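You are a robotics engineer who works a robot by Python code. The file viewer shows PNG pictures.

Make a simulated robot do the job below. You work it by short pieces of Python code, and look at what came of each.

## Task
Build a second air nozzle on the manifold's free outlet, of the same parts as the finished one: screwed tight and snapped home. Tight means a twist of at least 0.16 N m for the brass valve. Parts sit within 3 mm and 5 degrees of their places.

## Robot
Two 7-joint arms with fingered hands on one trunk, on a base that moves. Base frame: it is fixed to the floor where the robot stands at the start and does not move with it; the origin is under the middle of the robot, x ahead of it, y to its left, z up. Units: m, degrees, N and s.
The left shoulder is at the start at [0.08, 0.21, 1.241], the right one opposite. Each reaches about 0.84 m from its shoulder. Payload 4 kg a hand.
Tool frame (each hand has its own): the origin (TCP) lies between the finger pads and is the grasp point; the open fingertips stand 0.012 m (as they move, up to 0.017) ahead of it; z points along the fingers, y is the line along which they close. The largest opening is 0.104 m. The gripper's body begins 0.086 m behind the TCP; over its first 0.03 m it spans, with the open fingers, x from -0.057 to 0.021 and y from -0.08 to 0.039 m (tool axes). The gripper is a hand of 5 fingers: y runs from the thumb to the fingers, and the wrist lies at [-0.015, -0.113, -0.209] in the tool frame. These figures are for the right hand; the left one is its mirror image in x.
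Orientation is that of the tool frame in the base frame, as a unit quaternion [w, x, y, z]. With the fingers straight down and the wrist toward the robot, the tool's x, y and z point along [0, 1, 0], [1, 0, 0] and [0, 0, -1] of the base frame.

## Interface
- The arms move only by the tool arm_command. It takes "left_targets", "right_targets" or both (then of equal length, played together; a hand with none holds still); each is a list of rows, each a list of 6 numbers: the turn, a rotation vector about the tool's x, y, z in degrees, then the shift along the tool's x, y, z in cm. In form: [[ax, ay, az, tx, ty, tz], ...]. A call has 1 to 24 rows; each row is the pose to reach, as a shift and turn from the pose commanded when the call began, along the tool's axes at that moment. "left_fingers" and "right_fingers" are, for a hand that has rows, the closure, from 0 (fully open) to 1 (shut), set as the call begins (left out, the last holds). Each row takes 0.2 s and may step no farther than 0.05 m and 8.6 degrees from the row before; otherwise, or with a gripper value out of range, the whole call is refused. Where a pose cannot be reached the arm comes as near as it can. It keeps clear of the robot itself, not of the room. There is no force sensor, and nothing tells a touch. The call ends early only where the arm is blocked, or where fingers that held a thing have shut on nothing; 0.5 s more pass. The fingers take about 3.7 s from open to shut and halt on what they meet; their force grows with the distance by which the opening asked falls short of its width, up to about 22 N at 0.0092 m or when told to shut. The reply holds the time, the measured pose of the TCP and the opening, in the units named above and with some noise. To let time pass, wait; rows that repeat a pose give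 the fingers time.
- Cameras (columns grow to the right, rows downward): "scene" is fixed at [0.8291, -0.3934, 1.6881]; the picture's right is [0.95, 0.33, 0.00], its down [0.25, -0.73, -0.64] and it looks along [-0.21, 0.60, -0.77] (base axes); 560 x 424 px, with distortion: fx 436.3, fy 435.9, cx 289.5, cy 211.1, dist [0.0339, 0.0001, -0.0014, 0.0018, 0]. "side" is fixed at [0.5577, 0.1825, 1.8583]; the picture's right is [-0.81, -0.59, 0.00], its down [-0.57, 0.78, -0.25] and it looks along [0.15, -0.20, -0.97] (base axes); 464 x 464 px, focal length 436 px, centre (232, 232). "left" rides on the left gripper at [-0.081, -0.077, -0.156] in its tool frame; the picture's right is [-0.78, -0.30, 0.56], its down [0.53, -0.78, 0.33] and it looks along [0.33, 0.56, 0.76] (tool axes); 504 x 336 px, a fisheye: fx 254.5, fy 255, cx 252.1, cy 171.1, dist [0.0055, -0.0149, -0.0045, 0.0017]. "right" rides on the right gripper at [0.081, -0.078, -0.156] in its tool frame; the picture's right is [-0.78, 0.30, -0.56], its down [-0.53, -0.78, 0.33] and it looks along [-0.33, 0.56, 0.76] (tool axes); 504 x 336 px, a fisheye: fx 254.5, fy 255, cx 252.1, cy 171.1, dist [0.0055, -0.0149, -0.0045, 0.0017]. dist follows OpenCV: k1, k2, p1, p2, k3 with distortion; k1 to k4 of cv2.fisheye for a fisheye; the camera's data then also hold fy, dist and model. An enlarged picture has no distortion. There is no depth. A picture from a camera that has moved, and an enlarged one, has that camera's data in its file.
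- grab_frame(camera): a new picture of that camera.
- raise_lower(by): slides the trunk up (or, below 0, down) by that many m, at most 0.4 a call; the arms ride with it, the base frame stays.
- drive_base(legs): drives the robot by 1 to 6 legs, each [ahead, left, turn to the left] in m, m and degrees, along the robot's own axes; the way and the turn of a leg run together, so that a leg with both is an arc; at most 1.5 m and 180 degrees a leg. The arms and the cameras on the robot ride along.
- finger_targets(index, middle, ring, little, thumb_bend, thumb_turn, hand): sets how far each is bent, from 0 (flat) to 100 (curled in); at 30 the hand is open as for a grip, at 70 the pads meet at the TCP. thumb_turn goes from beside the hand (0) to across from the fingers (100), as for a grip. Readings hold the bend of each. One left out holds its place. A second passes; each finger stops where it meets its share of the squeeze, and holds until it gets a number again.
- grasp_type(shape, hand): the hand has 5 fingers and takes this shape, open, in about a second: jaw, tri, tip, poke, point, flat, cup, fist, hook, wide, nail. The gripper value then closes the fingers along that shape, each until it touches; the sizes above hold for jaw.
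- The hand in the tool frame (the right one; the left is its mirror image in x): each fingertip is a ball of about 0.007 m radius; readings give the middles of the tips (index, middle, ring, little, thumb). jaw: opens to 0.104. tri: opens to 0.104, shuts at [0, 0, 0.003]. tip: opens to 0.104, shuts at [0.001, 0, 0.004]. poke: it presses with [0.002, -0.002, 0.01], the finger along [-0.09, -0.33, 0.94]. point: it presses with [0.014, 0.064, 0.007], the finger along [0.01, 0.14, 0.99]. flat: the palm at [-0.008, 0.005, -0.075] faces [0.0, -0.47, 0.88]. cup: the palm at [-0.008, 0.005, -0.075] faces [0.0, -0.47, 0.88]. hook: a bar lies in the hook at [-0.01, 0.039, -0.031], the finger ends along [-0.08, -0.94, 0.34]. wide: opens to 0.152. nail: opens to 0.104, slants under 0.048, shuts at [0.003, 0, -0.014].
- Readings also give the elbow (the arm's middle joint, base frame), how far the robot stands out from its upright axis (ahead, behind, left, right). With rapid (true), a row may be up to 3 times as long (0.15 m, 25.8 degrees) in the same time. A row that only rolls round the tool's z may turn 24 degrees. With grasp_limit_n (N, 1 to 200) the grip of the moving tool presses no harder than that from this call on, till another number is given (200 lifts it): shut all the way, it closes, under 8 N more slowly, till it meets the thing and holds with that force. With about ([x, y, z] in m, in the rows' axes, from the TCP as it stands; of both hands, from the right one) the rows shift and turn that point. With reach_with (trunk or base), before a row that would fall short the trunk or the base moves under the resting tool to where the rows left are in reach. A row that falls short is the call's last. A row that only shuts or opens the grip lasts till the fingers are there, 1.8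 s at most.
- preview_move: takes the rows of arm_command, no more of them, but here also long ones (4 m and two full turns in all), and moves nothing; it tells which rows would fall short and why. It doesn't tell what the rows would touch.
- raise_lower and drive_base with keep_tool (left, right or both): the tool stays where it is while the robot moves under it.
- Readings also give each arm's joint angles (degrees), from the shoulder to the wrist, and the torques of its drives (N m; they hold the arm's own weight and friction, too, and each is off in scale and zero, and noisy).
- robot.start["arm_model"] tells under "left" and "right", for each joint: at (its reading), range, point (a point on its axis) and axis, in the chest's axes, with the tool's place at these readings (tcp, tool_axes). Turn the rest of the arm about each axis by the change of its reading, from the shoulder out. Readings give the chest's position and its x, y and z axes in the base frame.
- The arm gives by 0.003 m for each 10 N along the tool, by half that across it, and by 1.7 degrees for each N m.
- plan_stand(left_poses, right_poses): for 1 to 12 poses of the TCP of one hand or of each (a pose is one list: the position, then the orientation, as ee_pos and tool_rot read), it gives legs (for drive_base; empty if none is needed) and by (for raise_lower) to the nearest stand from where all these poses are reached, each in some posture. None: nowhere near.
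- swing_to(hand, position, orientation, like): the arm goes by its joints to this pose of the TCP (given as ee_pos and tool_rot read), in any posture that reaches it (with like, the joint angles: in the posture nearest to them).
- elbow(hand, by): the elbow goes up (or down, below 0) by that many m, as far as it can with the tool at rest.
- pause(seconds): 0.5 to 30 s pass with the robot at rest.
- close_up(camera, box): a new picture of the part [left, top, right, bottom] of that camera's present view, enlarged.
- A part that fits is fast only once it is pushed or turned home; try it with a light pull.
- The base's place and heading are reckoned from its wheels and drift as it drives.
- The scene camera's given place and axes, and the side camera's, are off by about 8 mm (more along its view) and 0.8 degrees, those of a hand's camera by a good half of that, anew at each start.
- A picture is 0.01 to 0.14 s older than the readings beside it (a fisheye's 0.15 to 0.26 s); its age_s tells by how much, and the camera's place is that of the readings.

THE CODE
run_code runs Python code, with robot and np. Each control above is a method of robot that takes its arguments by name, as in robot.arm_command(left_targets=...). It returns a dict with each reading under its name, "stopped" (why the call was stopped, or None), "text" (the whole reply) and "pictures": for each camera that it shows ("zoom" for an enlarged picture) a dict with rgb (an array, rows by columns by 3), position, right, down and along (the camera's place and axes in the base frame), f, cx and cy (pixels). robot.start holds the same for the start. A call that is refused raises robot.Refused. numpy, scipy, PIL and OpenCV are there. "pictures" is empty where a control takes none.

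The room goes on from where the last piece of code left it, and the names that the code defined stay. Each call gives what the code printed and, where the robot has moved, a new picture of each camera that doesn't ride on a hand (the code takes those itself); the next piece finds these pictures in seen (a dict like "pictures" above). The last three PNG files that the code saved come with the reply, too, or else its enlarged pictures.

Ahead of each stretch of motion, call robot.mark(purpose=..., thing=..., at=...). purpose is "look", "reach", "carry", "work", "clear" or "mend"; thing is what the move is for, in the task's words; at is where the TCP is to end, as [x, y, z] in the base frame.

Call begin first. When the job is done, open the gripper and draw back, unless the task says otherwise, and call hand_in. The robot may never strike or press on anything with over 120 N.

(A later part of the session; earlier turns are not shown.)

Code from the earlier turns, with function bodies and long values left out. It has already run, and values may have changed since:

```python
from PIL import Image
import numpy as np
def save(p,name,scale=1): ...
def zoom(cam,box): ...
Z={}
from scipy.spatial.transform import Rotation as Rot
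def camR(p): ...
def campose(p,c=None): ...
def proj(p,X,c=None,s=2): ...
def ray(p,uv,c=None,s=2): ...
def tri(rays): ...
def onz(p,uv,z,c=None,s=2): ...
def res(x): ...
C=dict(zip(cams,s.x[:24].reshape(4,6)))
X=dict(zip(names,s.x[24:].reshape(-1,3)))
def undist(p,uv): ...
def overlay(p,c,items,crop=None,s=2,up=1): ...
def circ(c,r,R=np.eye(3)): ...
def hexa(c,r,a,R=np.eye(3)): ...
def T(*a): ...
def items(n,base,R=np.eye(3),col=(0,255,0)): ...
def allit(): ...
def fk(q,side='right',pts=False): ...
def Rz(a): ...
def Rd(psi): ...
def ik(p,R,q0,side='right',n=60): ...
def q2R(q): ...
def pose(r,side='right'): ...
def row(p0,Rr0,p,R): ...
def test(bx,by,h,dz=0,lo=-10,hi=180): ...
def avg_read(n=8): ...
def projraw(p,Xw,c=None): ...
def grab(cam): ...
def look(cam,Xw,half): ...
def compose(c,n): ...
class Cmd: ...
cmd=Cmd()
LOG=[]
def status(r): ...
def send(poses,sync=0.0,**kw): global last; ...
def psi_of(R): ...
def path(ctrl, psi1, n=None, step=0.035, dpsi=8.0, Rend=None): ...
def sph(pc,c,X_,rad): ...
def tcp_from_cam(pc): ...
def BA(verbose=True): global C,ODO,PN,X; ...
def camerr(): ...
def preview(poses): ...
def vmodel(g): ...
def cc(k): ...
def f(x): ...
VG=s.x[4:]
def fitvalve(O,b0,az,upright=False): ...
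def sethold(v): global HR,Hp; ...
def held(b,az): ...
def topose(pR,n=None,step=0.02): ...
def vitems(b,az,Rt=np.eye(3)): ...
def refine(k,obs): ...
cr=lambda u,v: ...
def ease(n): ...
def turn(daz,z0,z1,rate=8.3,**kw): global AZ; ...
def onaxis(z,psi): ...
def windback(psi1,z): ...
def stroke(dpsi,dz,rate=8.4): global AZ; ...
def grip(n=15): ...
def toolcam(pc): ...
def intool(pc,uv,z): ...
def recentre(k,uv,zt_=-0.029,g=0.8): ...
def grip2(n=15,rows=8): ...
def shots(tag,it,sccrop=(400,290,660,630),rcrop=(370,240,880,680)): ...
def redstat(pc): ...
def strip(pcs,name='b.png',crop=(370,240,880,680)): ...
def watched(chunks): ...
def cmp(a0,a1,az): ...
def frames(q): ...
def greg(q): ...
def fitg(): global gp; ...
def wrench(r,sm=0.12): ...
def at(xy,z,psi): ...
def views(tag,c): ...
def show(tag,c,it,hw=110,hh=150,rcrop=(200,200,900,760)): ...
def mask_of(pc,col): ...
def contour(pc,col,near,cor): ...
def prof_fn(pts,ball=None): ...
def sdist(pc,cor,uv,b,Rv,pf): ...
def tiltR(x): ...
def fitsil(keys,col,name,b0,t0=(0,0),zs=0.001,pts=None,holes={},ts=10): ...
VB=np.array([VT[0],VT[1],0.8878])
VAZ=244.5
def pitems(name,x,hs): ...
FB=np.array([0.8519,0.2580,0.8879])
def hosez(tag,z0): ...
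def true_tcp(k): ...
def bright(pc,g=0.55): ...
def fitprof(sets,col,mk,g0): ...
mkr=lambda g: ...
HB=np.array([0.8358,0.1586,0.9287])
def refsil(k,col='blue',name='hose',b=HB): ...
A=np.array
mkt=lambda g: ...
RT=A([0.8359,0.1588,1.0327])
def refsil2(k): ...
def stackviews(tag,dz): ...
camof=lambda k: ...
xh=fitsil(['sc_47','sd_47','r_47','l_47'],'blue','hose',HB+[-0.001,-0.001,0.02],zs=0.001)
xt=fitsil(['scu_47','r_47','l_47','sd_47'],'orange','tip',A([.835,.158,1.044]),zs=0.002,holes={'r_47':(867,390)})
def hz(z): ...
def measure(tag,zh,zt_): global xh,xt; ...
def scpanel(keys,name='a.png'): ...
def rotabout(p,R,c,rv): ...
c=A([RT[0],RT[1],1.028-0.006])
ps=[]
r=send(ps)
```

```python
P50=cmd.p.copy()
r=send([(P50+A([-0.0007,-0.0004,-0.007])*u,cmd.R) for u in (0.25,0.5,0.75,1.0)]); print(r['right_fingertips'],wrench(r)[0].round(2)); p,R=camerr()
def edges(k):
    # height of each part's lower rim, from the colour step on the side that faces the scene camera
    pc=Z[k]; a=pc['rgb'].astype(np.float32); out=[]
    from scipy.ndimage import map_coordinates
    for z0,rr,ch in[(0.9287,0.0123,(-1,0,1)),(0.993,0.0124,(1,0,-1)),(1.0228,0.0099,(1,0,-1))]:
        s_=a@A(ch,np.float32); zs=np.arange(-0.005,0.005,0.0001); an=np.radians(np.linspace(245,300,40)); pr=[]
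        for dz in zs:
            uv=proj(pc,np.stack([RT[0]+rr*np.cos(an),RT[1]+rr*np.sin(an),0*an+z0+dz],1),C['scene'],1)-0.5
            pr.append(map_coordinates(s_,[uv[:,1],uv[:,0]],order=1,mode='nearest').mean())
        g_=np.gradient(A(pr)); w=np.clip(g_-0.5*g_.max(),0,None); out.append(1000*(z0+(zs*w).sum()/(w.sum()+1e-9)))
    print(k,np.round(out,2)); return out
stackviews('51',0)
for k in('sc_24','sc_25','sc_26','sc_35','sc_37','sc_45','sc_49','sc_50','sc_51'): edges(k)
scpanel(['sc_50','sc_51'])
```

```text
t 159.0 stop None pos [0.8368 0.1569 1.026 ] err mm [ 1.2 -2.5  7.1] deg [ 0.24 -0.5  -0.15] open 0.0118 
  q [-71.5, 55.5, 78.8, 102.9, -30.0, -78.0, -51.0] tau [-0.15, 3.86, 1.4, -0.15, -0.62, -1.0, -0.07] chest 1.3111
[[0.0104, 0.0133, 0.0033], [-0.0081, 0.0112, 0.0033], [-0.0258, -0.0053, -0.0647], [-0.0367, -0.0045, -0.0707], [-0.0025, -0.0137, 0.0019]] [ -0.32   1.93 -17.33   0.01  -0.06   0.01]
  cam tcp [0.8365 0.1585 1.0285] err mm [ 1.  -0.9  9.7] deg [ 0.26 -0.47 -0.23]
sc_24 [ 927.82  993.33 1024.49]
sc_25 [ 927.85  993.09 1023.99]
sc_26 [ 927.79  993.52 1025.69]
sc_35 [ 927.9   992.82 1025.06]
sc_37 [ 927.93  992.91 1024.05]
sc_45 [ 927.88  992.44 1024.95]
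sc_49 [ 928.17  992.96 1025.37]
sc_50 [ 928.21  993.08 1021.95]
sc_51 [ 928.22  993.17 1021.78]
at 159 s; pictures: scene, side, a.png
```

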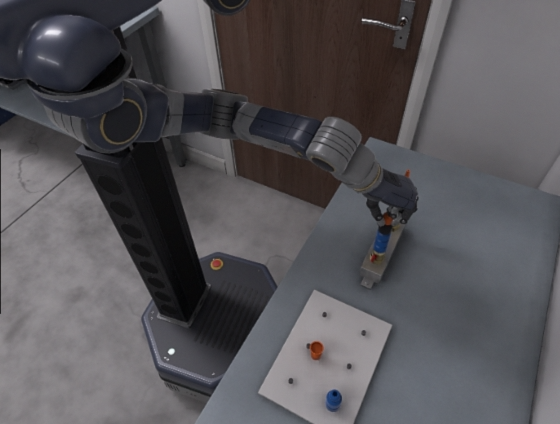

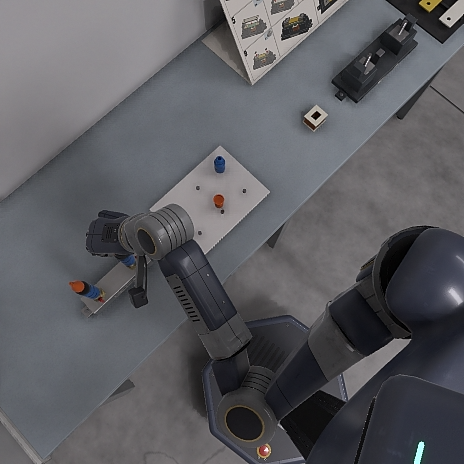

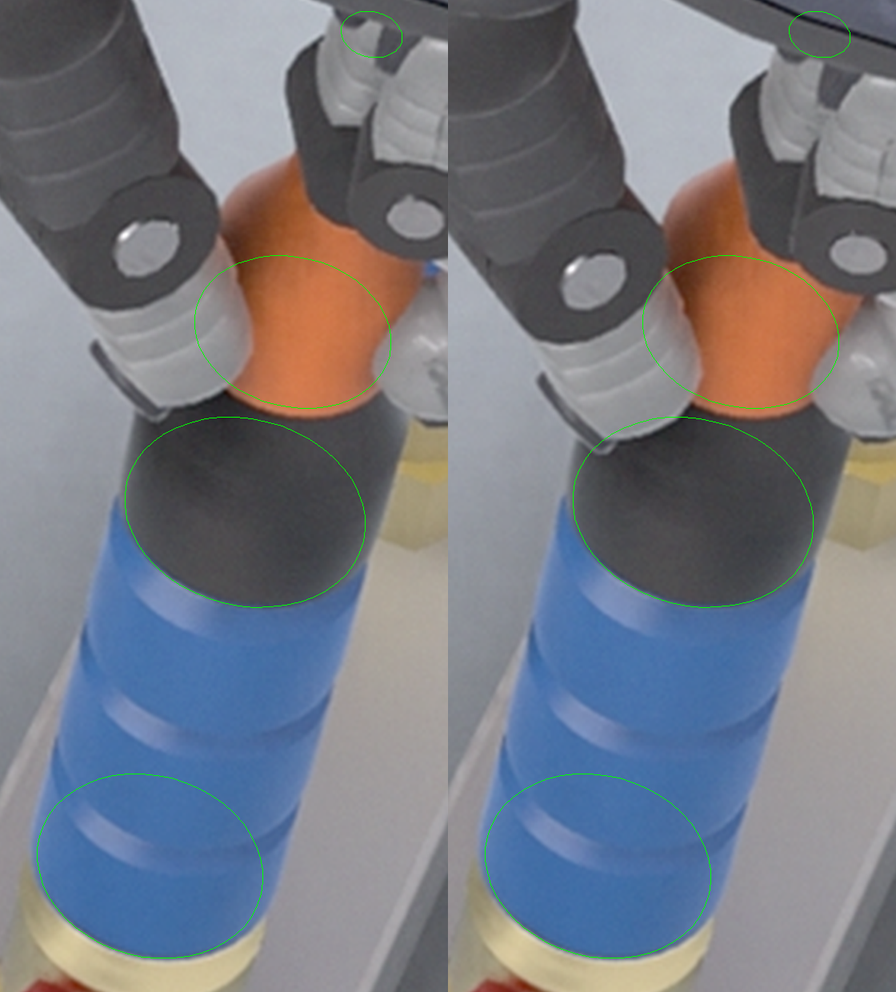

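```python
def edges(k,ax=None):
    ax=RT if ax is None else ax
    pc=Z[k]; a=pc['rgb'].astype(np.float32); out=[]
    from scipy.ndimage import map_coordinates
    for z0,rr,ch in[(0.9287,0.0123,(-1,0,1)),(0.993,0.0124,(1,0,-1)),(1.0228,0.0099,(1,0,-1))]:
        s_=a@A(ch,np.float32); zs=np.arange(-0.005,0.005,0.0001); an=np.radians(np.linspace(255,300,40)); pr=[]
        for dz in zs:
            uv=proj(pc,np.stack([ax[0]+rr*np.cos(an),ax[1]+rr*np.sin(an),0*an+z0+dz],1),C['scene'],1)-0.5
            pr.append(map_coordinates(s_,[uv[:,1],uv[:,0]],order=1,mode='nearest').mean())
        g_=np.gradient(A(pr)); w=np.clip(g_-0.5*g_.max(),0,None); out.append(1000*(z0+(zs*w).sum()/(w.sum()+1e-9)))
    print(k,np.round(out,2),np.diff(out).round(2)); return out
edges('sc_fin',FB); edges('sc_fin',X['fin']); edges('sc_51'); edges('sc_45')
Z['sc_fin2']=look('scene',FB+[0,0,0.04],47); Z['sc_51b']=look('scene',VB+[0,0,0.04],47)
ims=[]
for k,b,az in(('sc_fin2',FB,170.8),('sc_51b',VB,VAZ)):
    u,v=proj(Z[k],b+[0,0,0.02],C['scene']).astype(int)
    ims.append(A(overlay(bright(Z[k],0.8),C['scene'],[(hexa(b,VG[1],az),(0,255,0)),(circ(b+[0,0,0.034],0.0131)[24:],(255,0,0)),(circ(b+[0,0,0.0405],0.0123)[24:],(0,255,0))],crop=(u-100,v-70,u+100,v+150),up=3)))
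Image.fromarray(np.hstack(ims)).save('a.png')
```

```text
sc_fin [ 927.93  992.76 1022.58] [64.83 29.82]
sc_fin [ 928.27  993.07 1022.88] [64.8  29.81]
sc_51 [ 928.21  993.16 1021.79] [64.95 28.63]
sc_45 [ 927.94  992.43 1024.93] [64.49 32.5 ]
at 159 s; pictures: a.png
```

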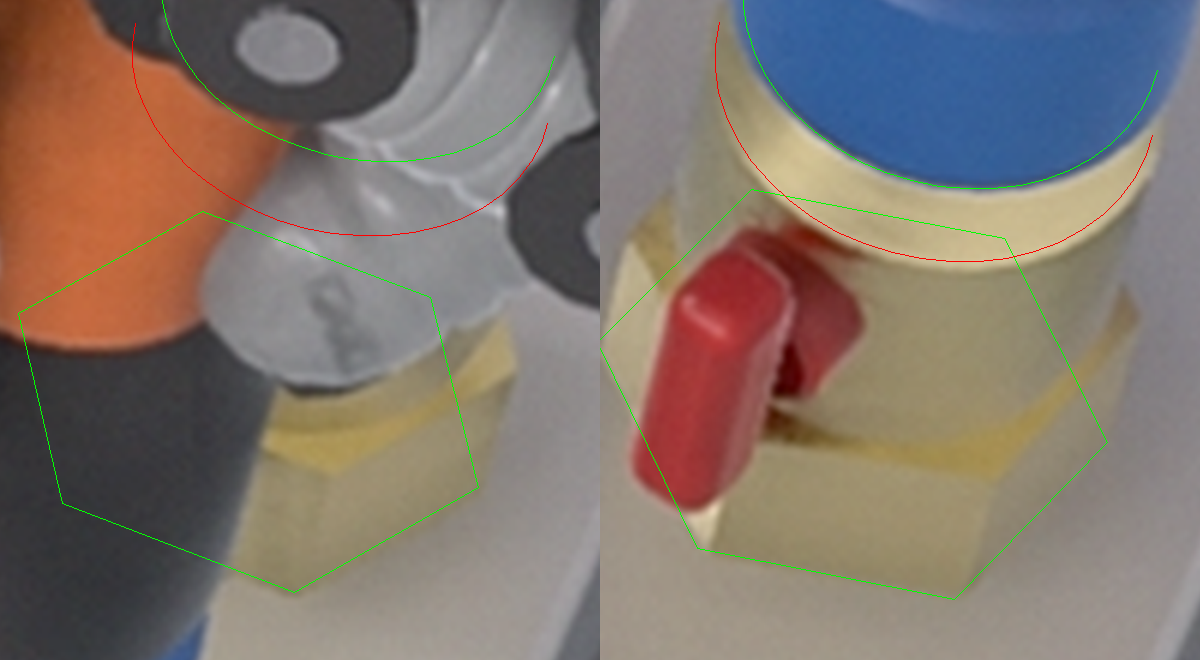

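```python
refsil2('r_51'); refsil('l_51')
it=pitems('tip',A([RT[0],RT[1],1.0232,0,0]),[0,0.0465])+pitems('red',A([RT[0],RT[1],0.9932,0,0]),[0,0.0175])+pitems('hose',A([*HB,0,0]),[0])+[(X['V'+n],(255,0,0)) for n in('c4b','c5b','c4t','c5t')]+[(X[n],(255,0,0)) for n in('fin','mNR','bolt')]
overlay(bright(Z['r_51'],.7),cc('r_51'),it,crop=(40,300,960,760)).save('a.png')
overlay(bright(Z['l_51'],.7),cc('l_51'),it,crop=(0,380,600,740),up=2).save('b.png')
```

```text
r_51 [-0.4  0.9 -0. ] [0.05 0.23 0.01] [162, 79]
l_51 [ 0.1 -0.  -1.9] [ 0.01  0.09 -0.01] 67
at 159 s; pictures: a.png, b.png
```

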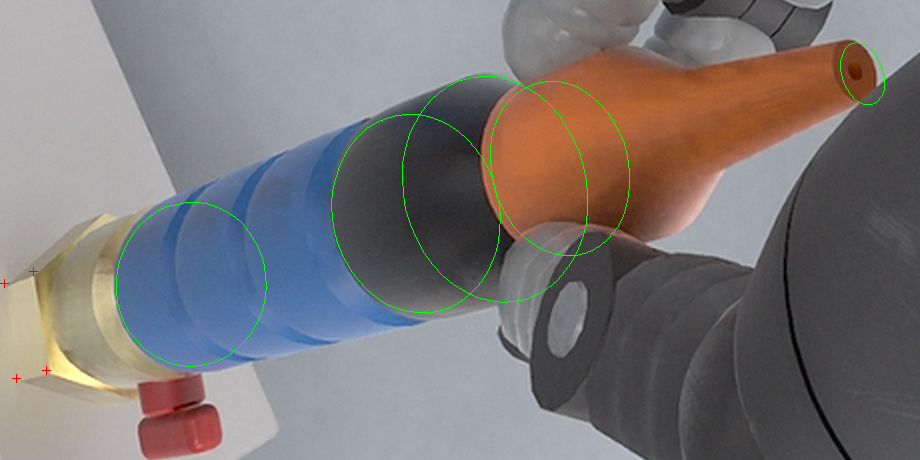

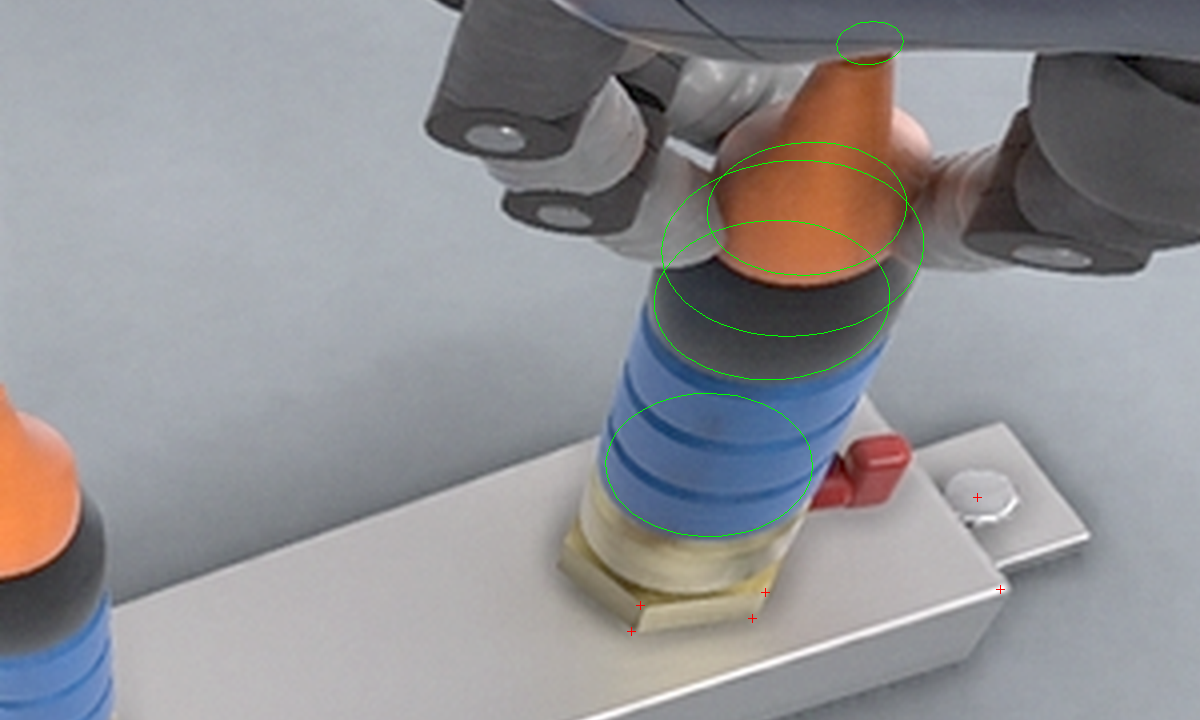

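```python
P51=cmd.p.copy()
robot.mark(purpose='work',thing='pointed orange nozzle tip',at=[float(a) for a in P51+[0,0,0.01]])
r=send([(P51+A([0,0,d]),cmd.R) for d in (0.003,0.006,0.008,0.009)]); print(r['right_fingertips'],wrench(r)[0].round(2)); p,R=camerr()
stackviews('52',0); edges('sc_52'); scpanel(['sc_51','sc_52'])
```

```text
t 160.3 stop None pos [0.8352 0.1581 1.0289] err mm [-0.4 -1.3  1. ] deg [-0.02  0.19 -0.02] open 0.0108 
  q [-71.5, 55.8, 78.3, 103.0, -30.8, -78.9, -50.8] tau [1.1, 8.25, -2.86, 3.49, 0.36, 0.37, 0.01] chest 1.3127
[[0.0097, 0.0134, 0.0045], [-0.0096, 0.0115, 0.0024], [-0.0258, -0.0053, -0.0647], [-0.0367, -0.0045, -0.0707], [-0.0014, -0.0129, 0.0023]] [-0.26  0.04 -1.7   0.03 -0.   -0.01]
  cam tcp [0.8344 0.1592 1.029 ] err mm [-1.1 -0.2  1.1] deg [0.   0.21 0.11]
sc_52 [ 926.73  993.61 1022.94] [66.88 29.34]
at 160 s; pictures: scene, side, a.png
```

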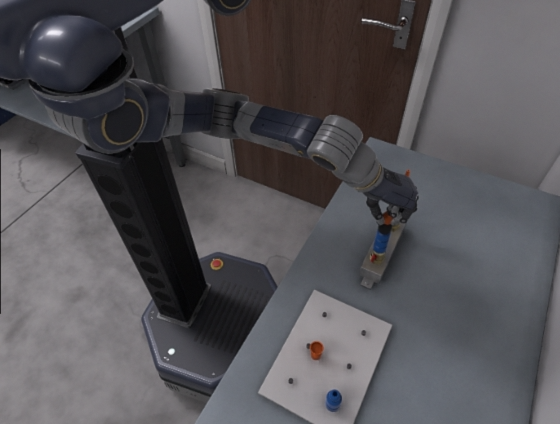

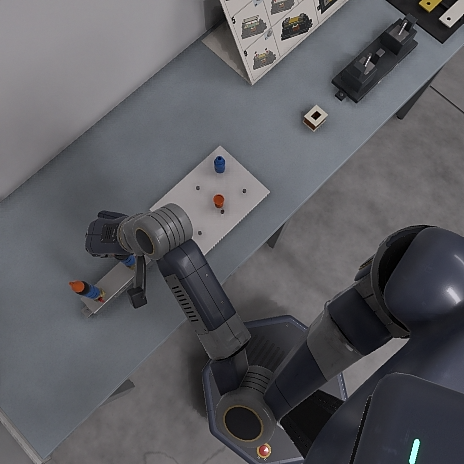

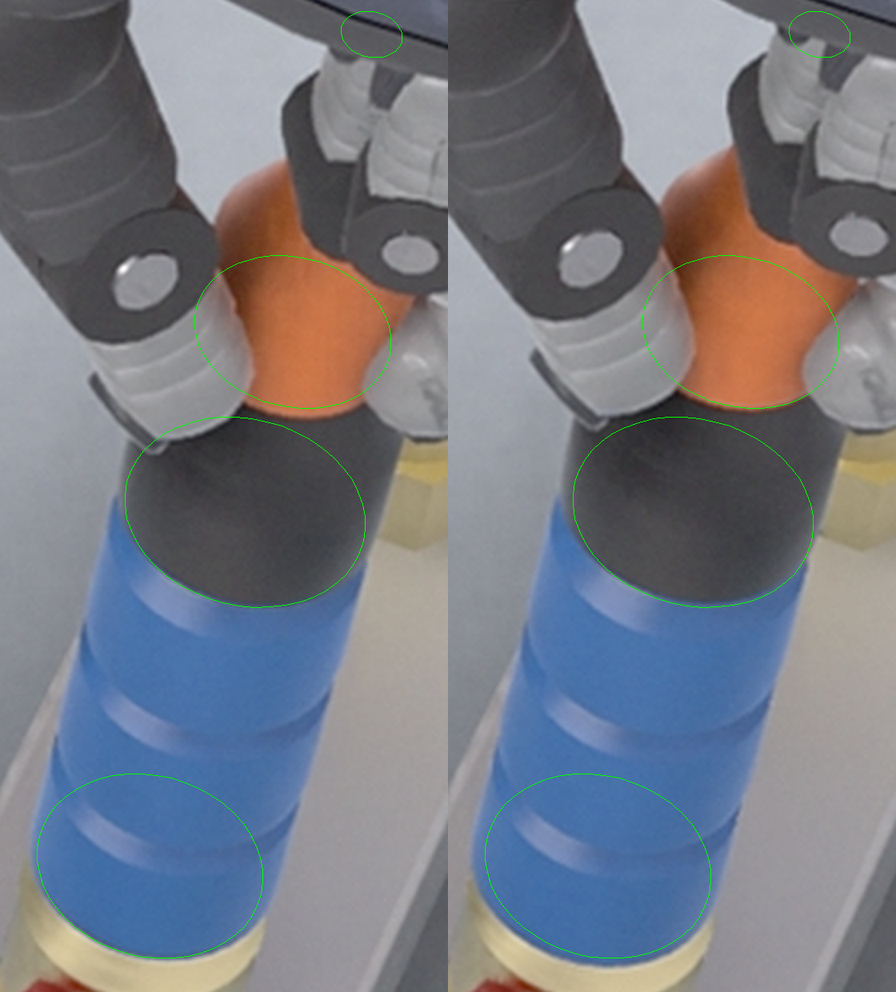

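```python
P52=cmd.p.copy()
robot.mark(purpose='mend',thing='pointed orange nozzle tip',at=[float(a) for a in P52+[0,0,0.02]])
r=send([(P52+A([0,0,d]),cmd.R) for d in (0.002,0.0045,0.007)]); print(r['right_fingertips'],wrench(r)[0].round(2)); p,R=camerr()
stackviews('53',0); edges('sc_53'); scpanel(['sc_52','sc_53'])
```

```text
t 161.3 stop None pos [0.8349 0.1569 1.0339] err mm [-0.7 -2.5 -1. ] deg [-0.02  0.19 -0.02] open 0.012 
  q [-71.2, 56.4, 77.5, 103.5, -31.4, -79.9, -50.8] tau [1.41, 9.26, -3.56, 3.37, 0.41, 0.56, 0.04] chest 1.3128
[[0.0097, 0.0134, 0.0045], [-0.0096, 0.0115, 0.0024], [-0.0253, -0.0035, -0.0655], [-0.0372, -0.0048, -0.0711], [-0.0014, -0.0129, 0.0023]] [ 0.36  0.18 -0.25 -0.02  0.05 -0.05]
  cam tcp [0.8349 0.1594 1.0364] err mm [-0.7 -0.   1.5] deg [ 0.08  0.26 -0.02]
sc_53 [ 932.63  997.79 1027.57] [65.16 29.78]
at 161 s; pictures: scene, side, a.png
```

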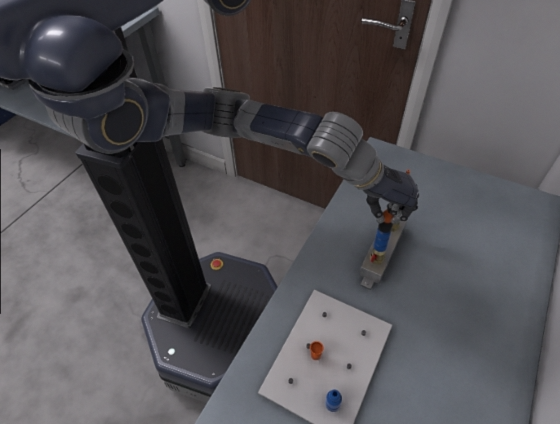

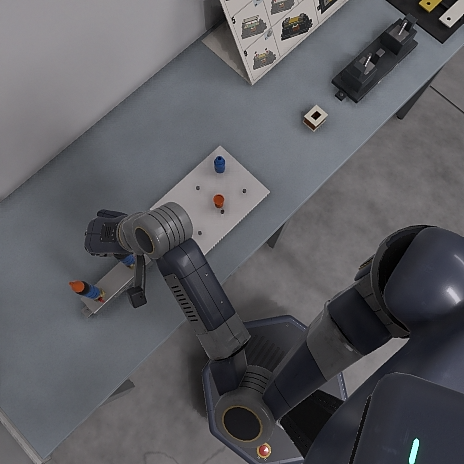

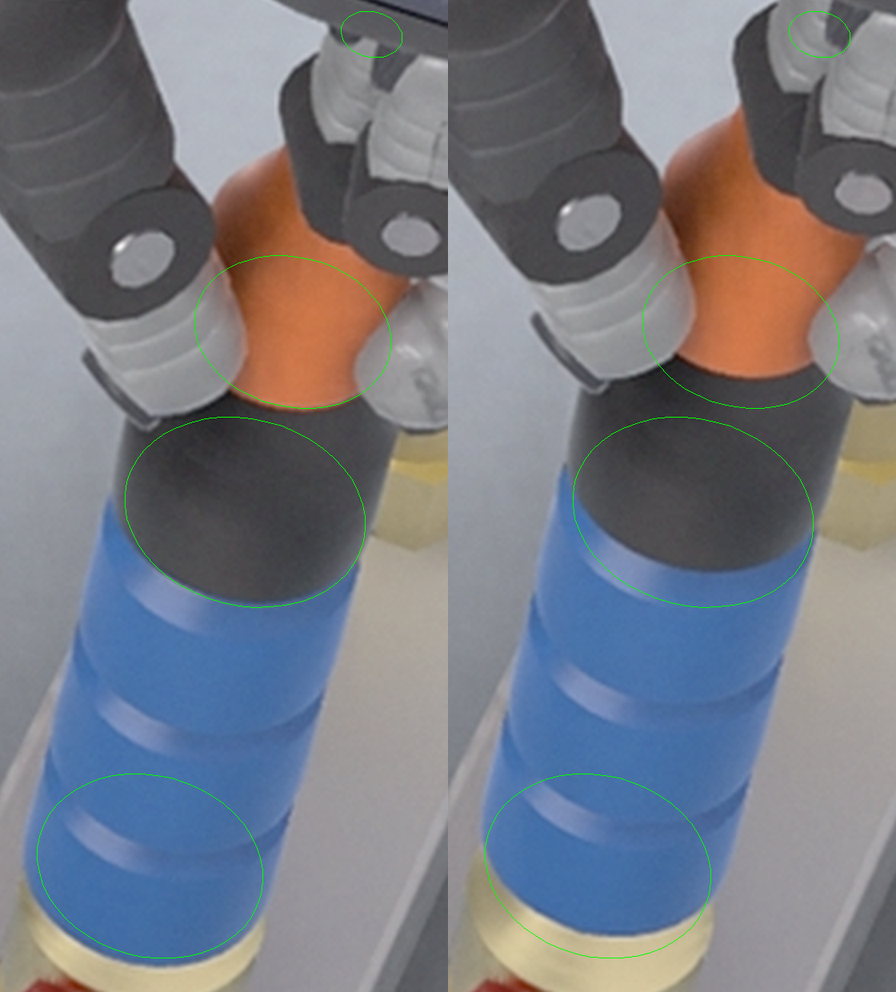

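```python
from scipy.ndimage import map_coordinates
def edges(k,ax=None,dz0=0):
    ax=RT if ax is None else ax
    pc=Z[k]; a=pc['rgb'].astype(np.float32); out=[]
    for z0,rr,ch in[(0.9287,0.0123,(-1,0,1)),(0.993,0.0124,(1,0,-1)),(1.0228,0.0099,(1,0,-1))]:
        s_=a@A(ch,np.float32); zs=np.arange(-0.005,0.005,0.0001)+dz0; an=np.radians(np.linspace(255,300,40)); pr=[]
        for dz in zs:
            uv=proj(pc,np.stack([ax[0]+rr*np.cos(an),ax[1]+rr*np.sin(an),0*an+z0+dz],1),C['scene'],1)-0.5
            pr.append(map_coordinates(s_,[uv[:,1],uv[:,0]],order=1,mode='nearest').mean())
        g_=np.gradient(A(pr)); w=np.clip(g_-0.5*g_.max(),0,None); out.append(1000*(z0+(zs*w).sum()/(w.sum()+1e-9)))
    print(k,np.round(out,2),np.diff(out).round(2)); return out
edges('sc_53',dz0=0.0065); edges('sc_47',dz0=0.019); edges('sc_48',dz0=0.007); edges('sc_46',dz0=0.003); edges('sc_44'); edges('sc_43')
fitsil(['sc_53','sd_53'],'blue','hose',A([*HB[:2],0.9335]),zs=0.002);fitsil(['sc_52','sd_52'],'blue','hose',A([*HB[:2],0.928]),zs=0.002);fitsil(['sc_51','sd_51'],'blue','hose',A([*HB[:2],0.9287]),zs=0.002)
Image.fromarray(np.vstack([A(overlay(bright(Z[k]),None,[],crop=(60,280,930,700))) for k in('r_51','r_53')])).save('b.png')
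for cp,cR,l in LOG[-22:]: print(l['t'],cp.round(4),wrench(l)[0].round(1))
```

```text
sc_53 [ 932.63  998.94 1028.15] [66.31 29.21]
sc_47 [ 946.99 1012.03 1044.72] [65.04 32.69]
sc_48 [ 934.8  1000.27 1033.2 ] [65.47 32.94]
sc_46 [ 931.01  994.91 1027.14] [63.9  32.23]
sc_44 [ 928.01  992.47 1023.13] [64.45 30.67]
sc_43 [ 928.07  992.74 1023.42] [64.67 30.68]
hose [0.8354 0.158  0.9339] tilt [-0.55 -0.11] dr 0.13 {'sc_53': 152, 'sd_53': 62} rms mm 0.26
hose [0.8352 0.1581 0.9277] tilt [-0.67  0.14] dr 0.11 {'sc_52': 153, 'sd_52': 67} rms mm 0.27
hose [0.8357 0.1589 0.9284] tilt [0.84 0.26] dr 0.08 {'sc_51': 147, 'sd_51': 71} rms mm 0.27
125.7 [ 0.7547 -0.1317  0.8745] [ 0.6 -0.9 -0.9  0.  -0.   0. ]
127.4 [ 0.756  -0.1315  0.8745] [ 0.3 -0.5 -0.8 -0.  -0.   0. ]
131.4 [0.8361 0.1583 1.037 ] [ 1.1  1.  -2.1 -0.  -0.  -0.1]
133.1 [0.8389 0.1564 1.0148] [ 1.8  0.3 -1.4 -0.   0.   0. ]
134.7 [0.8389 0.1564 0.9998] [  1.7   1.3 -12.6  -0.    0.   -0. ]
135.8 [0.8389 0.1564 1.0093] [-1.4 -0.6  3.1  0.1 -0.   0.1]
136.1 [0.8389 0.1564 1.011 ] [-0.8  0.4  7.3  0.   0.1 -0. ]
137.3 [0.8389 0.1564 1.008 ] [ 0.7  0.2 -1.1  0.  -0.  -0. ]
141.3 [ 0.8453 -0.0214  0.8975] [ 0.8 -0.  -0.9 -0.   0.  -0.1]
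142.5 [ 0.8459 -0.021   0.8725] [ 0.3 -0.2 -0.4 -0.  -0.1  0. ]
144.0 [ 0.8445 -0.0203  0.8725] [ 1.  -0.2 -1.4  0.  -0.   0. ]
147.7 [0.8358 0.1591 1.059 ] [ 1.3  0.7 -1.6  0.  -0.  -0. ]
149.5 [0.8351 0.1579 1.0433] [ 0.1 -1.1 -0.3  0.   0.   0. ]
151.0 [0.8354 0.1583 1.0313] [  0.8  -0.9 -11.8  -0.   -0.   -0. ]
151.9 [0.8354 0.1583 1.0413] [-0.1 -0.4  0.3  0.   0.   0.1]
153.1 [0.8354 0.1583 1.0583] [ 0.4  0.3 -0.4  0.  -0.  -0. ]
154.5 [0.8367 0.1598 1.0454] [ 0.6 -0.2 -0.1  0.   0.   0. ]
156.6 [0.8367 0.1598 1.0301] [  1.3   1.  -10.7   0.   -0.1  -0. ]
157.7 [0.8363 0.1598 1.0259] [  3.    1.6 -11.9   0.    0.    0. ]
159.0 [0.8356 0.1594 1.0189] [ -0.3   1.9 -17.3   0.   -0.1   0. ]
160.3 [0.8356 0.1594 1.0279] [-0.3  0.  -1.7  0.  -0.  -0. ]
161.3 [0.8356 0.1594 1.0349] [ 0.4  0.2 -0.3 -0.   0.1 -0.1]
at 161 s; pictures: b.png
```

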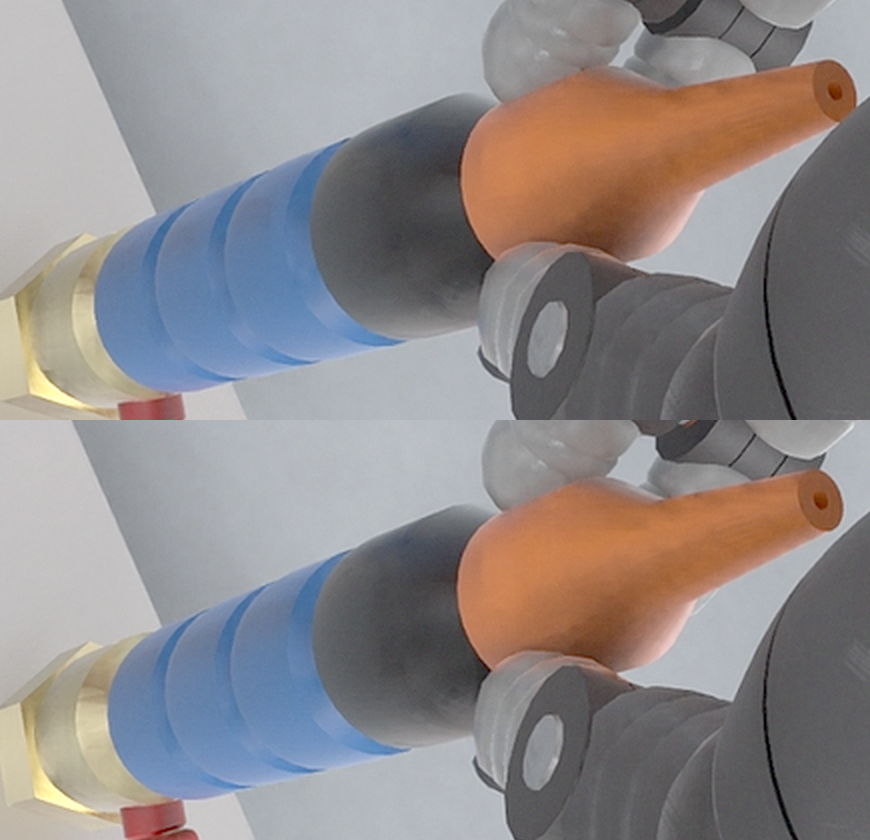

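```python
P53=cmd.p.copy()
robot.mark(purpose='mend',thing='blue three-link hose',at=[0.835,0.158,1.009])
r=send([(P53+A([0.0003,0,-d]),cmd.R) for d in (0.0025,0.005,0.0063)]); print(wrench(r)[0].round(2))
r=send([(cmd.p,cmd.R)],right_fingers=0.6); p,R=camerr()
stackviews('54',0); edges('sc_54'); xh=fitsil(['sc_54','sd_54'],'blue','hose',A([*HB[:2],0.928]),zs=0.002); scpanel(['sc_54'])
```

```text
t 162.4 stop None pos [0.8359 0.158  1.0297] err mm [ 0.  -1.4  1.1] deg [ 0.08  0.14 -0.01] open 0.0119 
  q [-71.3, 55.7, 78.0, 103.1, -30.7, -79.1, -50.7] tau [1.15, 7.9, -2.33, 2.76, 0.13, 0.27, -0.01] chest 1.3128
[ 0.34  0.25 -4.19 -0.01  0.02 -0.02]
t 163.9 stop None pos [0.8351 0.157  1.0281] err mm [-0.8 -2.4 -0.5] deg [-0.02  0.2   0.04] open 0.0427 
  q [-71.3, 55.6, 78.2, 103.0, -30.6, -79.1, -50.7] tau [1.19, 8.93, -3.29, 3.71, 0.52, 0.56, 0.01] chest 1.3128
  cam tcp [0.8351 0.1581 1.0295] err mm [-0.8 -1.3  1. ] deg [0.03 0.36 0.02]
sc_54 [ 928.91  993.71 1022.42] [64.8  28.71]
hose [0.8355 0.1584 0.9297] tilt [0.48 0.26] dr 0.1 {'sc_54': 150, 'sd_54': 70} rms mm 0.26
at 164 s; pictures: scene, side, a.png
```

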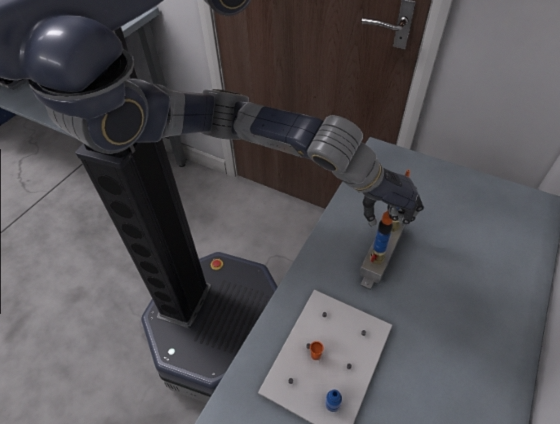

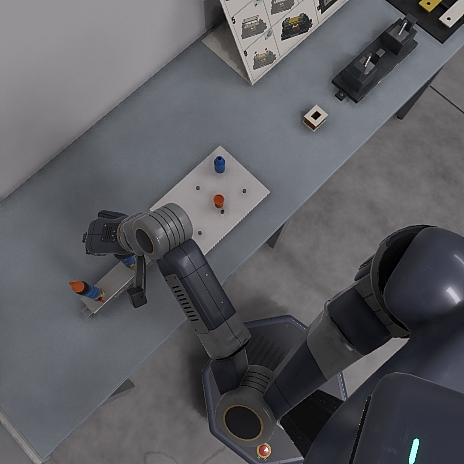

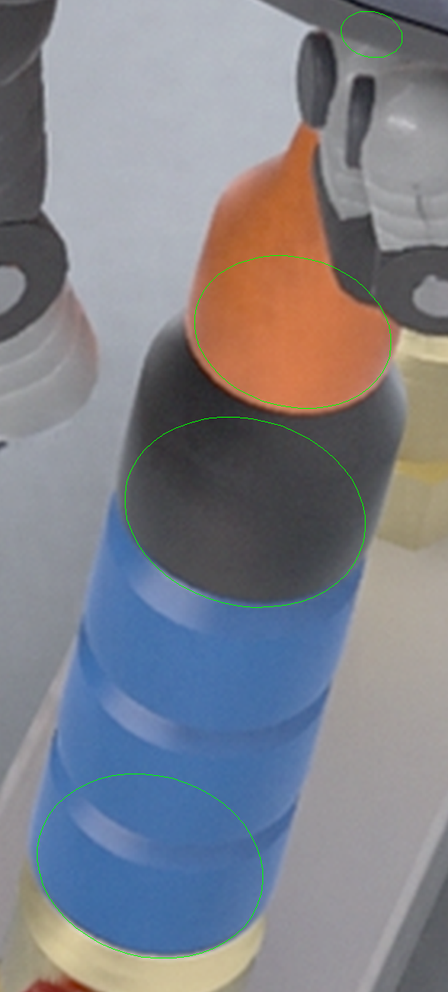

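```python
cmd.p=cmd.p+[-0.0006,-0.0012,0.0002]
tgt=A([0.8357,0.1586,1.0095])-Rd(28)@[0.0003,0.0005,0]
r=send(path([tgt],28,n=4)); print(r['right_fingertips'],wrench(r)[0].round(2)); p,R=camerr()
Z['r_55']=zoom('right',[170,120,340,290]); Z['sc_55']=look('scene',[RT[0],RT[1],0.985],47); edges('sc_55')
G=A([0.0003,0.0005,0])
overlay(toolcam(bright(Z['r_55'],.7)),C['right'],[(circ(G+[0,0,1.0095-z],rr),(0,255,0)) for z,rr in[(0.9295,0.0123),(0.994,0.0124),(1.0115,0.0133),(1.0695,0.0027)]]).save('a.png')
```

```text
t 165.0 stop None pos [0.8338 0.1566 1.0084] err mm [-1.6 -1.5 -1.1] deg [-0.2   0.12 -0.1 ] open 0.0428 
  q [-68.9, 55.2, 80.4, 100.5, -27.7, -80.4, -51.1] tau [1.18, 8.72, -3.18, 3.56, 0.48, 0.39, 0.04] chest 1.3128
[[0.0087, 0.0282, 0.0029], [-0.009, 0.0286, 0.0039], [-0.0257, -0.0076, -0.0562], [-0.0373, -0.0075, -0.0628], [-0.001, -0.0279, 0.0024]] [ 0.24  0.21 -1.05  0.    0.01 -0.02]
  cam tcp [0.8341 0.1581 1.0088] err mm [-1.3 -0.  -0.7] deg [-0.    0.23 -0.06]
sc_55 [ 928.92  993.7  1022.37] [64.78 28.68]
at 165 s; pictures: scene, side, a.png
```

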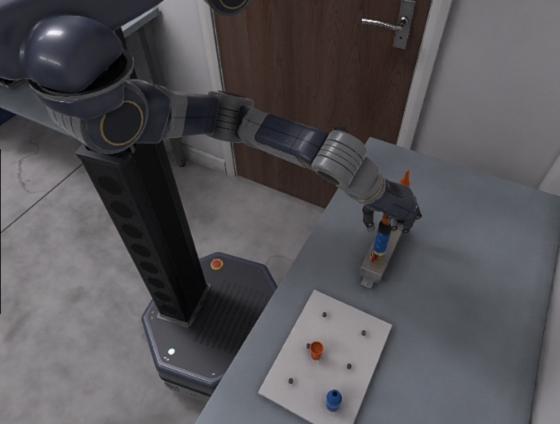

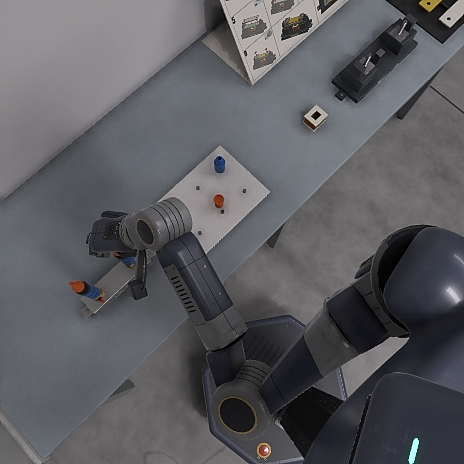

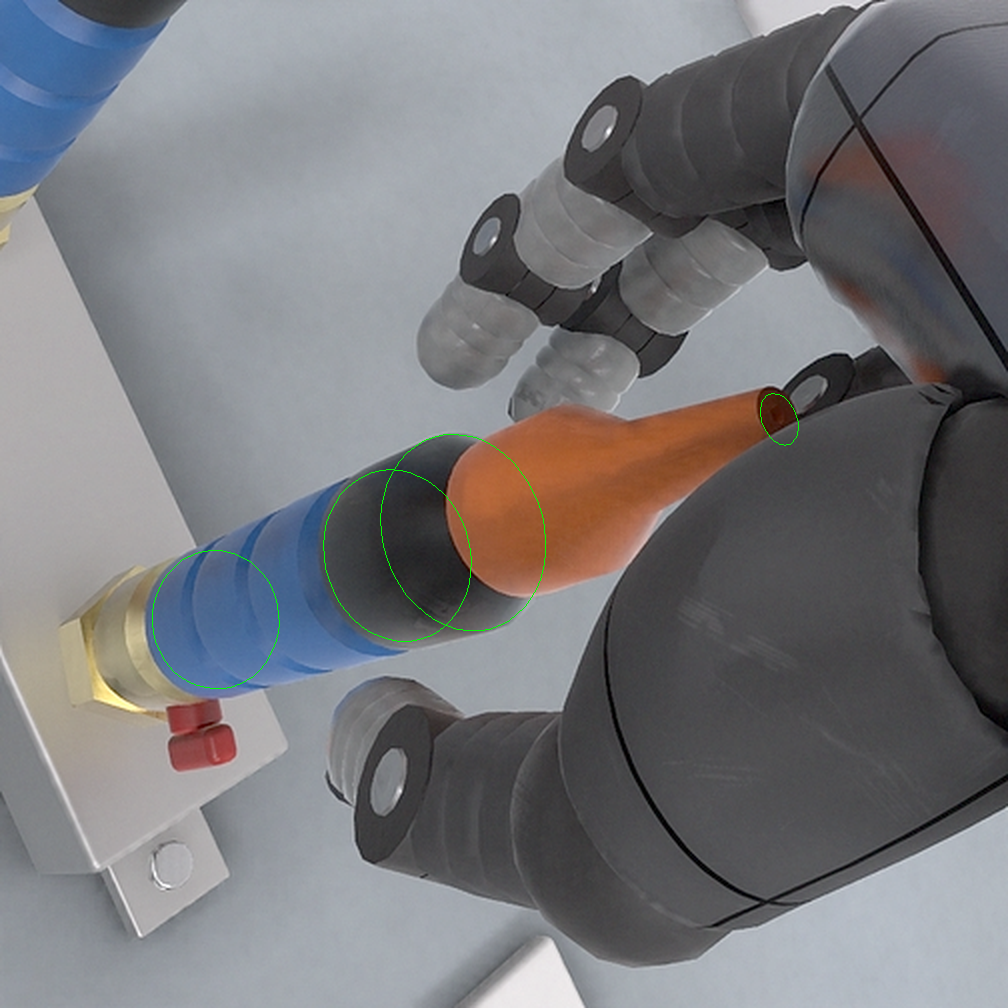

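```python
r=send([(cmd.p,cmd.R)],right_fingers=1.0,grasp_limit_n=22); print(r['right_fingertips'],wrench(r)[0].round(2))
Z['sc_56']=look('scene',[RT[0],RT[1],0.985],47); e=edges('sc_56')
if r['right_opening']<0.024 and abs(e[2]-1022.4)<4:
    P56=cmd.p.copy()
    robot.mark(purpose='mend',thing='blue three-link hose',at=[float(a) for a in P56+[0,0,0.028]])
    r=send([(P56+A([0,0,d]),cmd.R) for d in (0.002,0.006,0.012,0.019,0.025,0.028)]); print(r['right_fingertips'],wrench(r)[0].round(2)); p,R=camerr()
    stackviews('57',0.0); edges('sc_57',dz0=0.028)
    x=fitsil(['sc_57','sd_57'],'blue','hose',HB+[0,0,0.029],zs=0.001)
    it=pitems('hose',x,[0,0.0575])+[(X['V'+n],(255,0,0)) for n in('c3b','c4b','c5b','c4t','c5t')]
    show('57',A([RT[0],RT[1],0.965]),it,hw=120,hh=160,rcrop=(0,300,920,800))
```

```text
t 167.1 stop None pos [0.8338 0.1568 1.0085] err mm [-1.6 -1.3 -1. ] deg [-0.1   0.06 -0.1 ] open 0.0194 
  q [-69.0, 55.2, 80.5, 100.6, -27.6, -80.3, -51.2] tau [1.05, 8.53, -3.17, 3.92, 0.49, 0.42, 0.01] chest 1.3128
[[0.0085, 0.017, 0.0045], [-0.0082, 0.0154, 0.0041], [-0.0243, -0.0067, -0.0605], [-0.0362, -0.0079, -0.0668], [0.0006, -0.0173, 0.0034]] [-0.11 -0.14 -0.48  0.01 -0.02 -0.  ]
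sc_56 [ 929.31  994.6  1023.15] [65.29 28.55]
t 168.6 stop None pos [0.8364 0.1582 1.0347] err mm [ 1.   0.1 -2.8] deg [-0.14  0.22 -0.01] open 0.0193 
  q [-67.8, 58.5, 77.7, 101.6, -31.1, -83.4, -51.1] tau [1.3, 9.72, -3.44, 3.44, 0.52, 0.44, 0.04] chest 1.3128
[[0.0085, 0.017, 0.0045], [-0.0082, 0.0154, 0.0041], [-0.0248, -0.005, -0.0651], [-0.0367, -0.0061, -0.0696], [0.0006, -0.0173, 0.0034]] [ 0.1  -0.03  0.12  0.    0.03 -0.01]
  cam tcp [0.8356 0.1596 1.0354] err mm [ 0.2  1.5 -2.1] deg [ 0.    0.19 -0.07]
sc_57 [ 954.48 1021.4  1050.44] [66.92 29.04]
hose [0.835  0.1584 0.9552] tilt [0.06 0.41] dr 0.07 {'sc_57': 152, 'sd_57': 54} rms mm 0.25
sc_ crop origin 422 332
sd_ crop origin 367 323
l_ crop origin 254 403
at 169 s; pictures: scene, side, b.png, a.png
```

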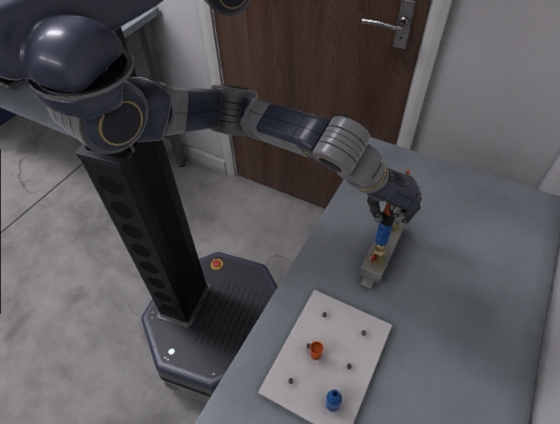

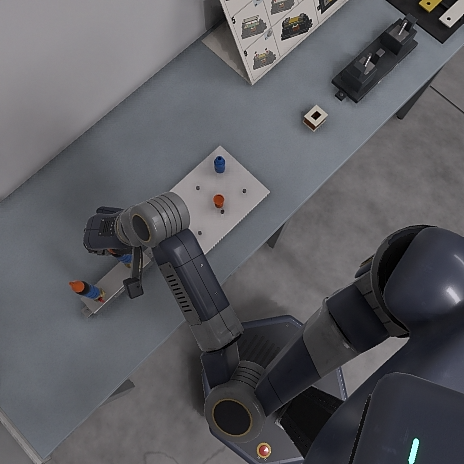

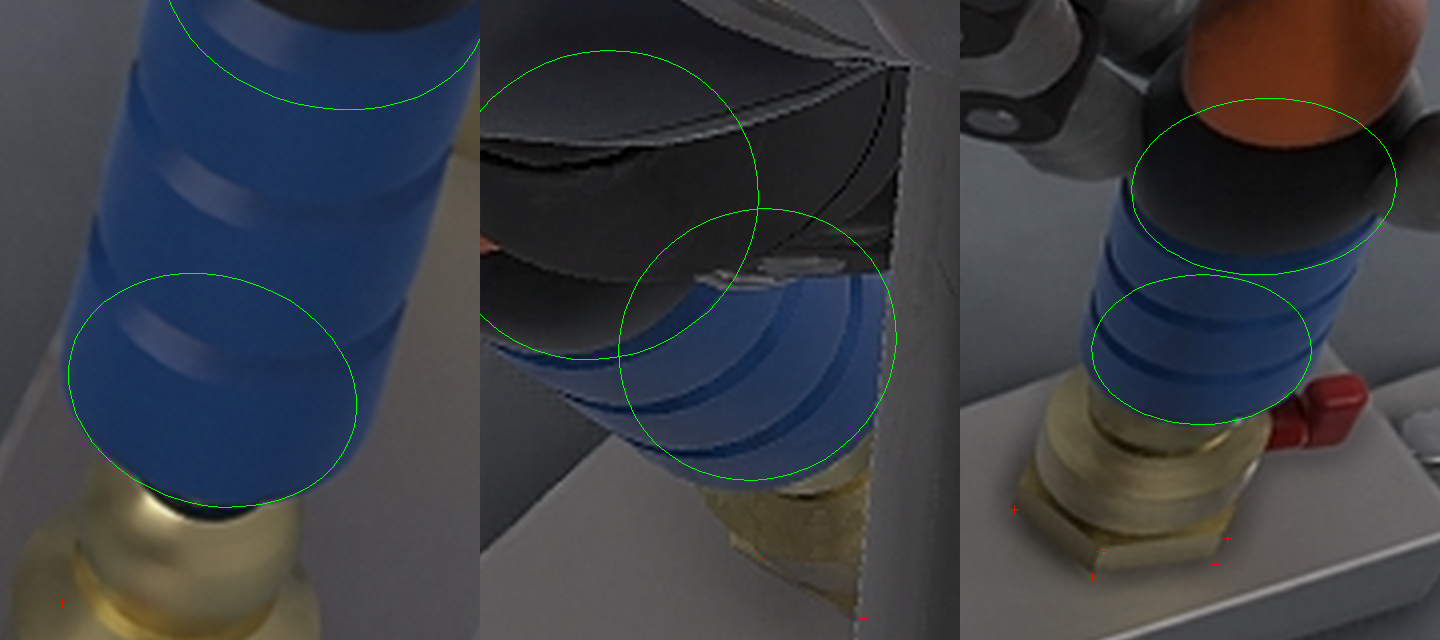

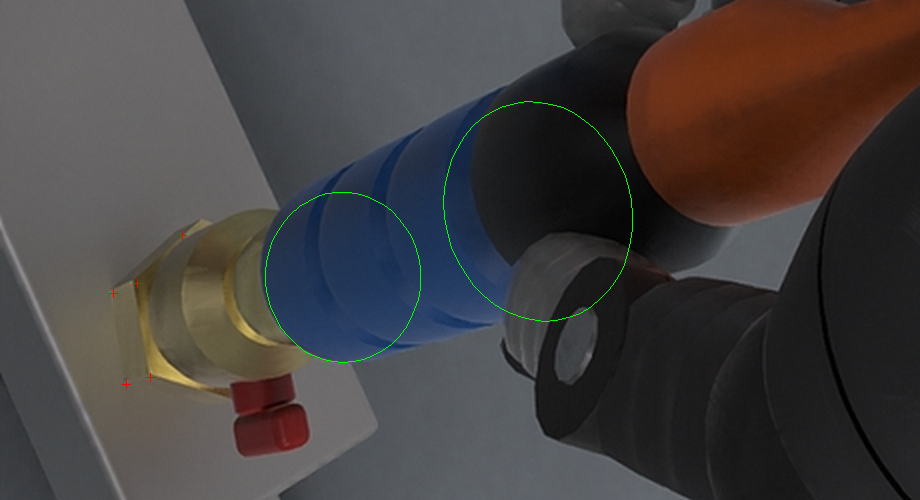

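```python
ims=[]
for k,z in(('sc_55',0.9937),('sc_56',0.9946),('sc_57',1.0214)):
    u,v=proj(Z[k],[RT[0],RT[1],z],C['scene']).astype(int)
    it=[(circ([RT[0],RT[1],z+d],rr)[26:46],(0,255,0)) for d,rr in[(0,0.0124),(-0.0648,0.0123),(0.0287,0.0099),(-0.008,0.0132),(-0.027,0.0132)]]
    ims.append(A(overlay(bright(Z[k],0.7),C['scene'],it,crop=(u-150,v-100,u+110,v+310),up=2)))
Image.fromarray(np.hstack(ims)).save('a.png')
refine('r_57',dict(Vc4b=(112,591),Vc4t=(135,581),Vc5b=(124,684),Vc5t=(148,676),Vc3t=(200,520)))
refine('l_57',dict(Vc4b=(254+135/2,403+573/2),Vc5b=(254+257/2,403+560/2),Vc3b=(254+55/2,403+504/2)))
xh=fitsil(['sc_57','sd_57','r_57','l_57'],'blue','hose',x[:3],zs=0.001)
```

```text
r_57 [0.4 0.3 0.1] [-0.02  0.03  0.04] [-1.   0.2 -0.7  0.1 -0.6 -1.1 -0.4 -0.4  2.9  1.3]
l_57 [0.1 0.  0. ] [-0.  0.  0.] [-0.3 -0.2 -0.  -0.2  0.4  0.4]
hose [0.8352 0.1585 0.9549] tilt [-1.14  0.2 ] dr 0.02 {'sc_57': 153, 'sd_57': 48, 'r_57': 146, 'l_57': 68} rms mm 0.24
at 169 s; pictures: a.png
```

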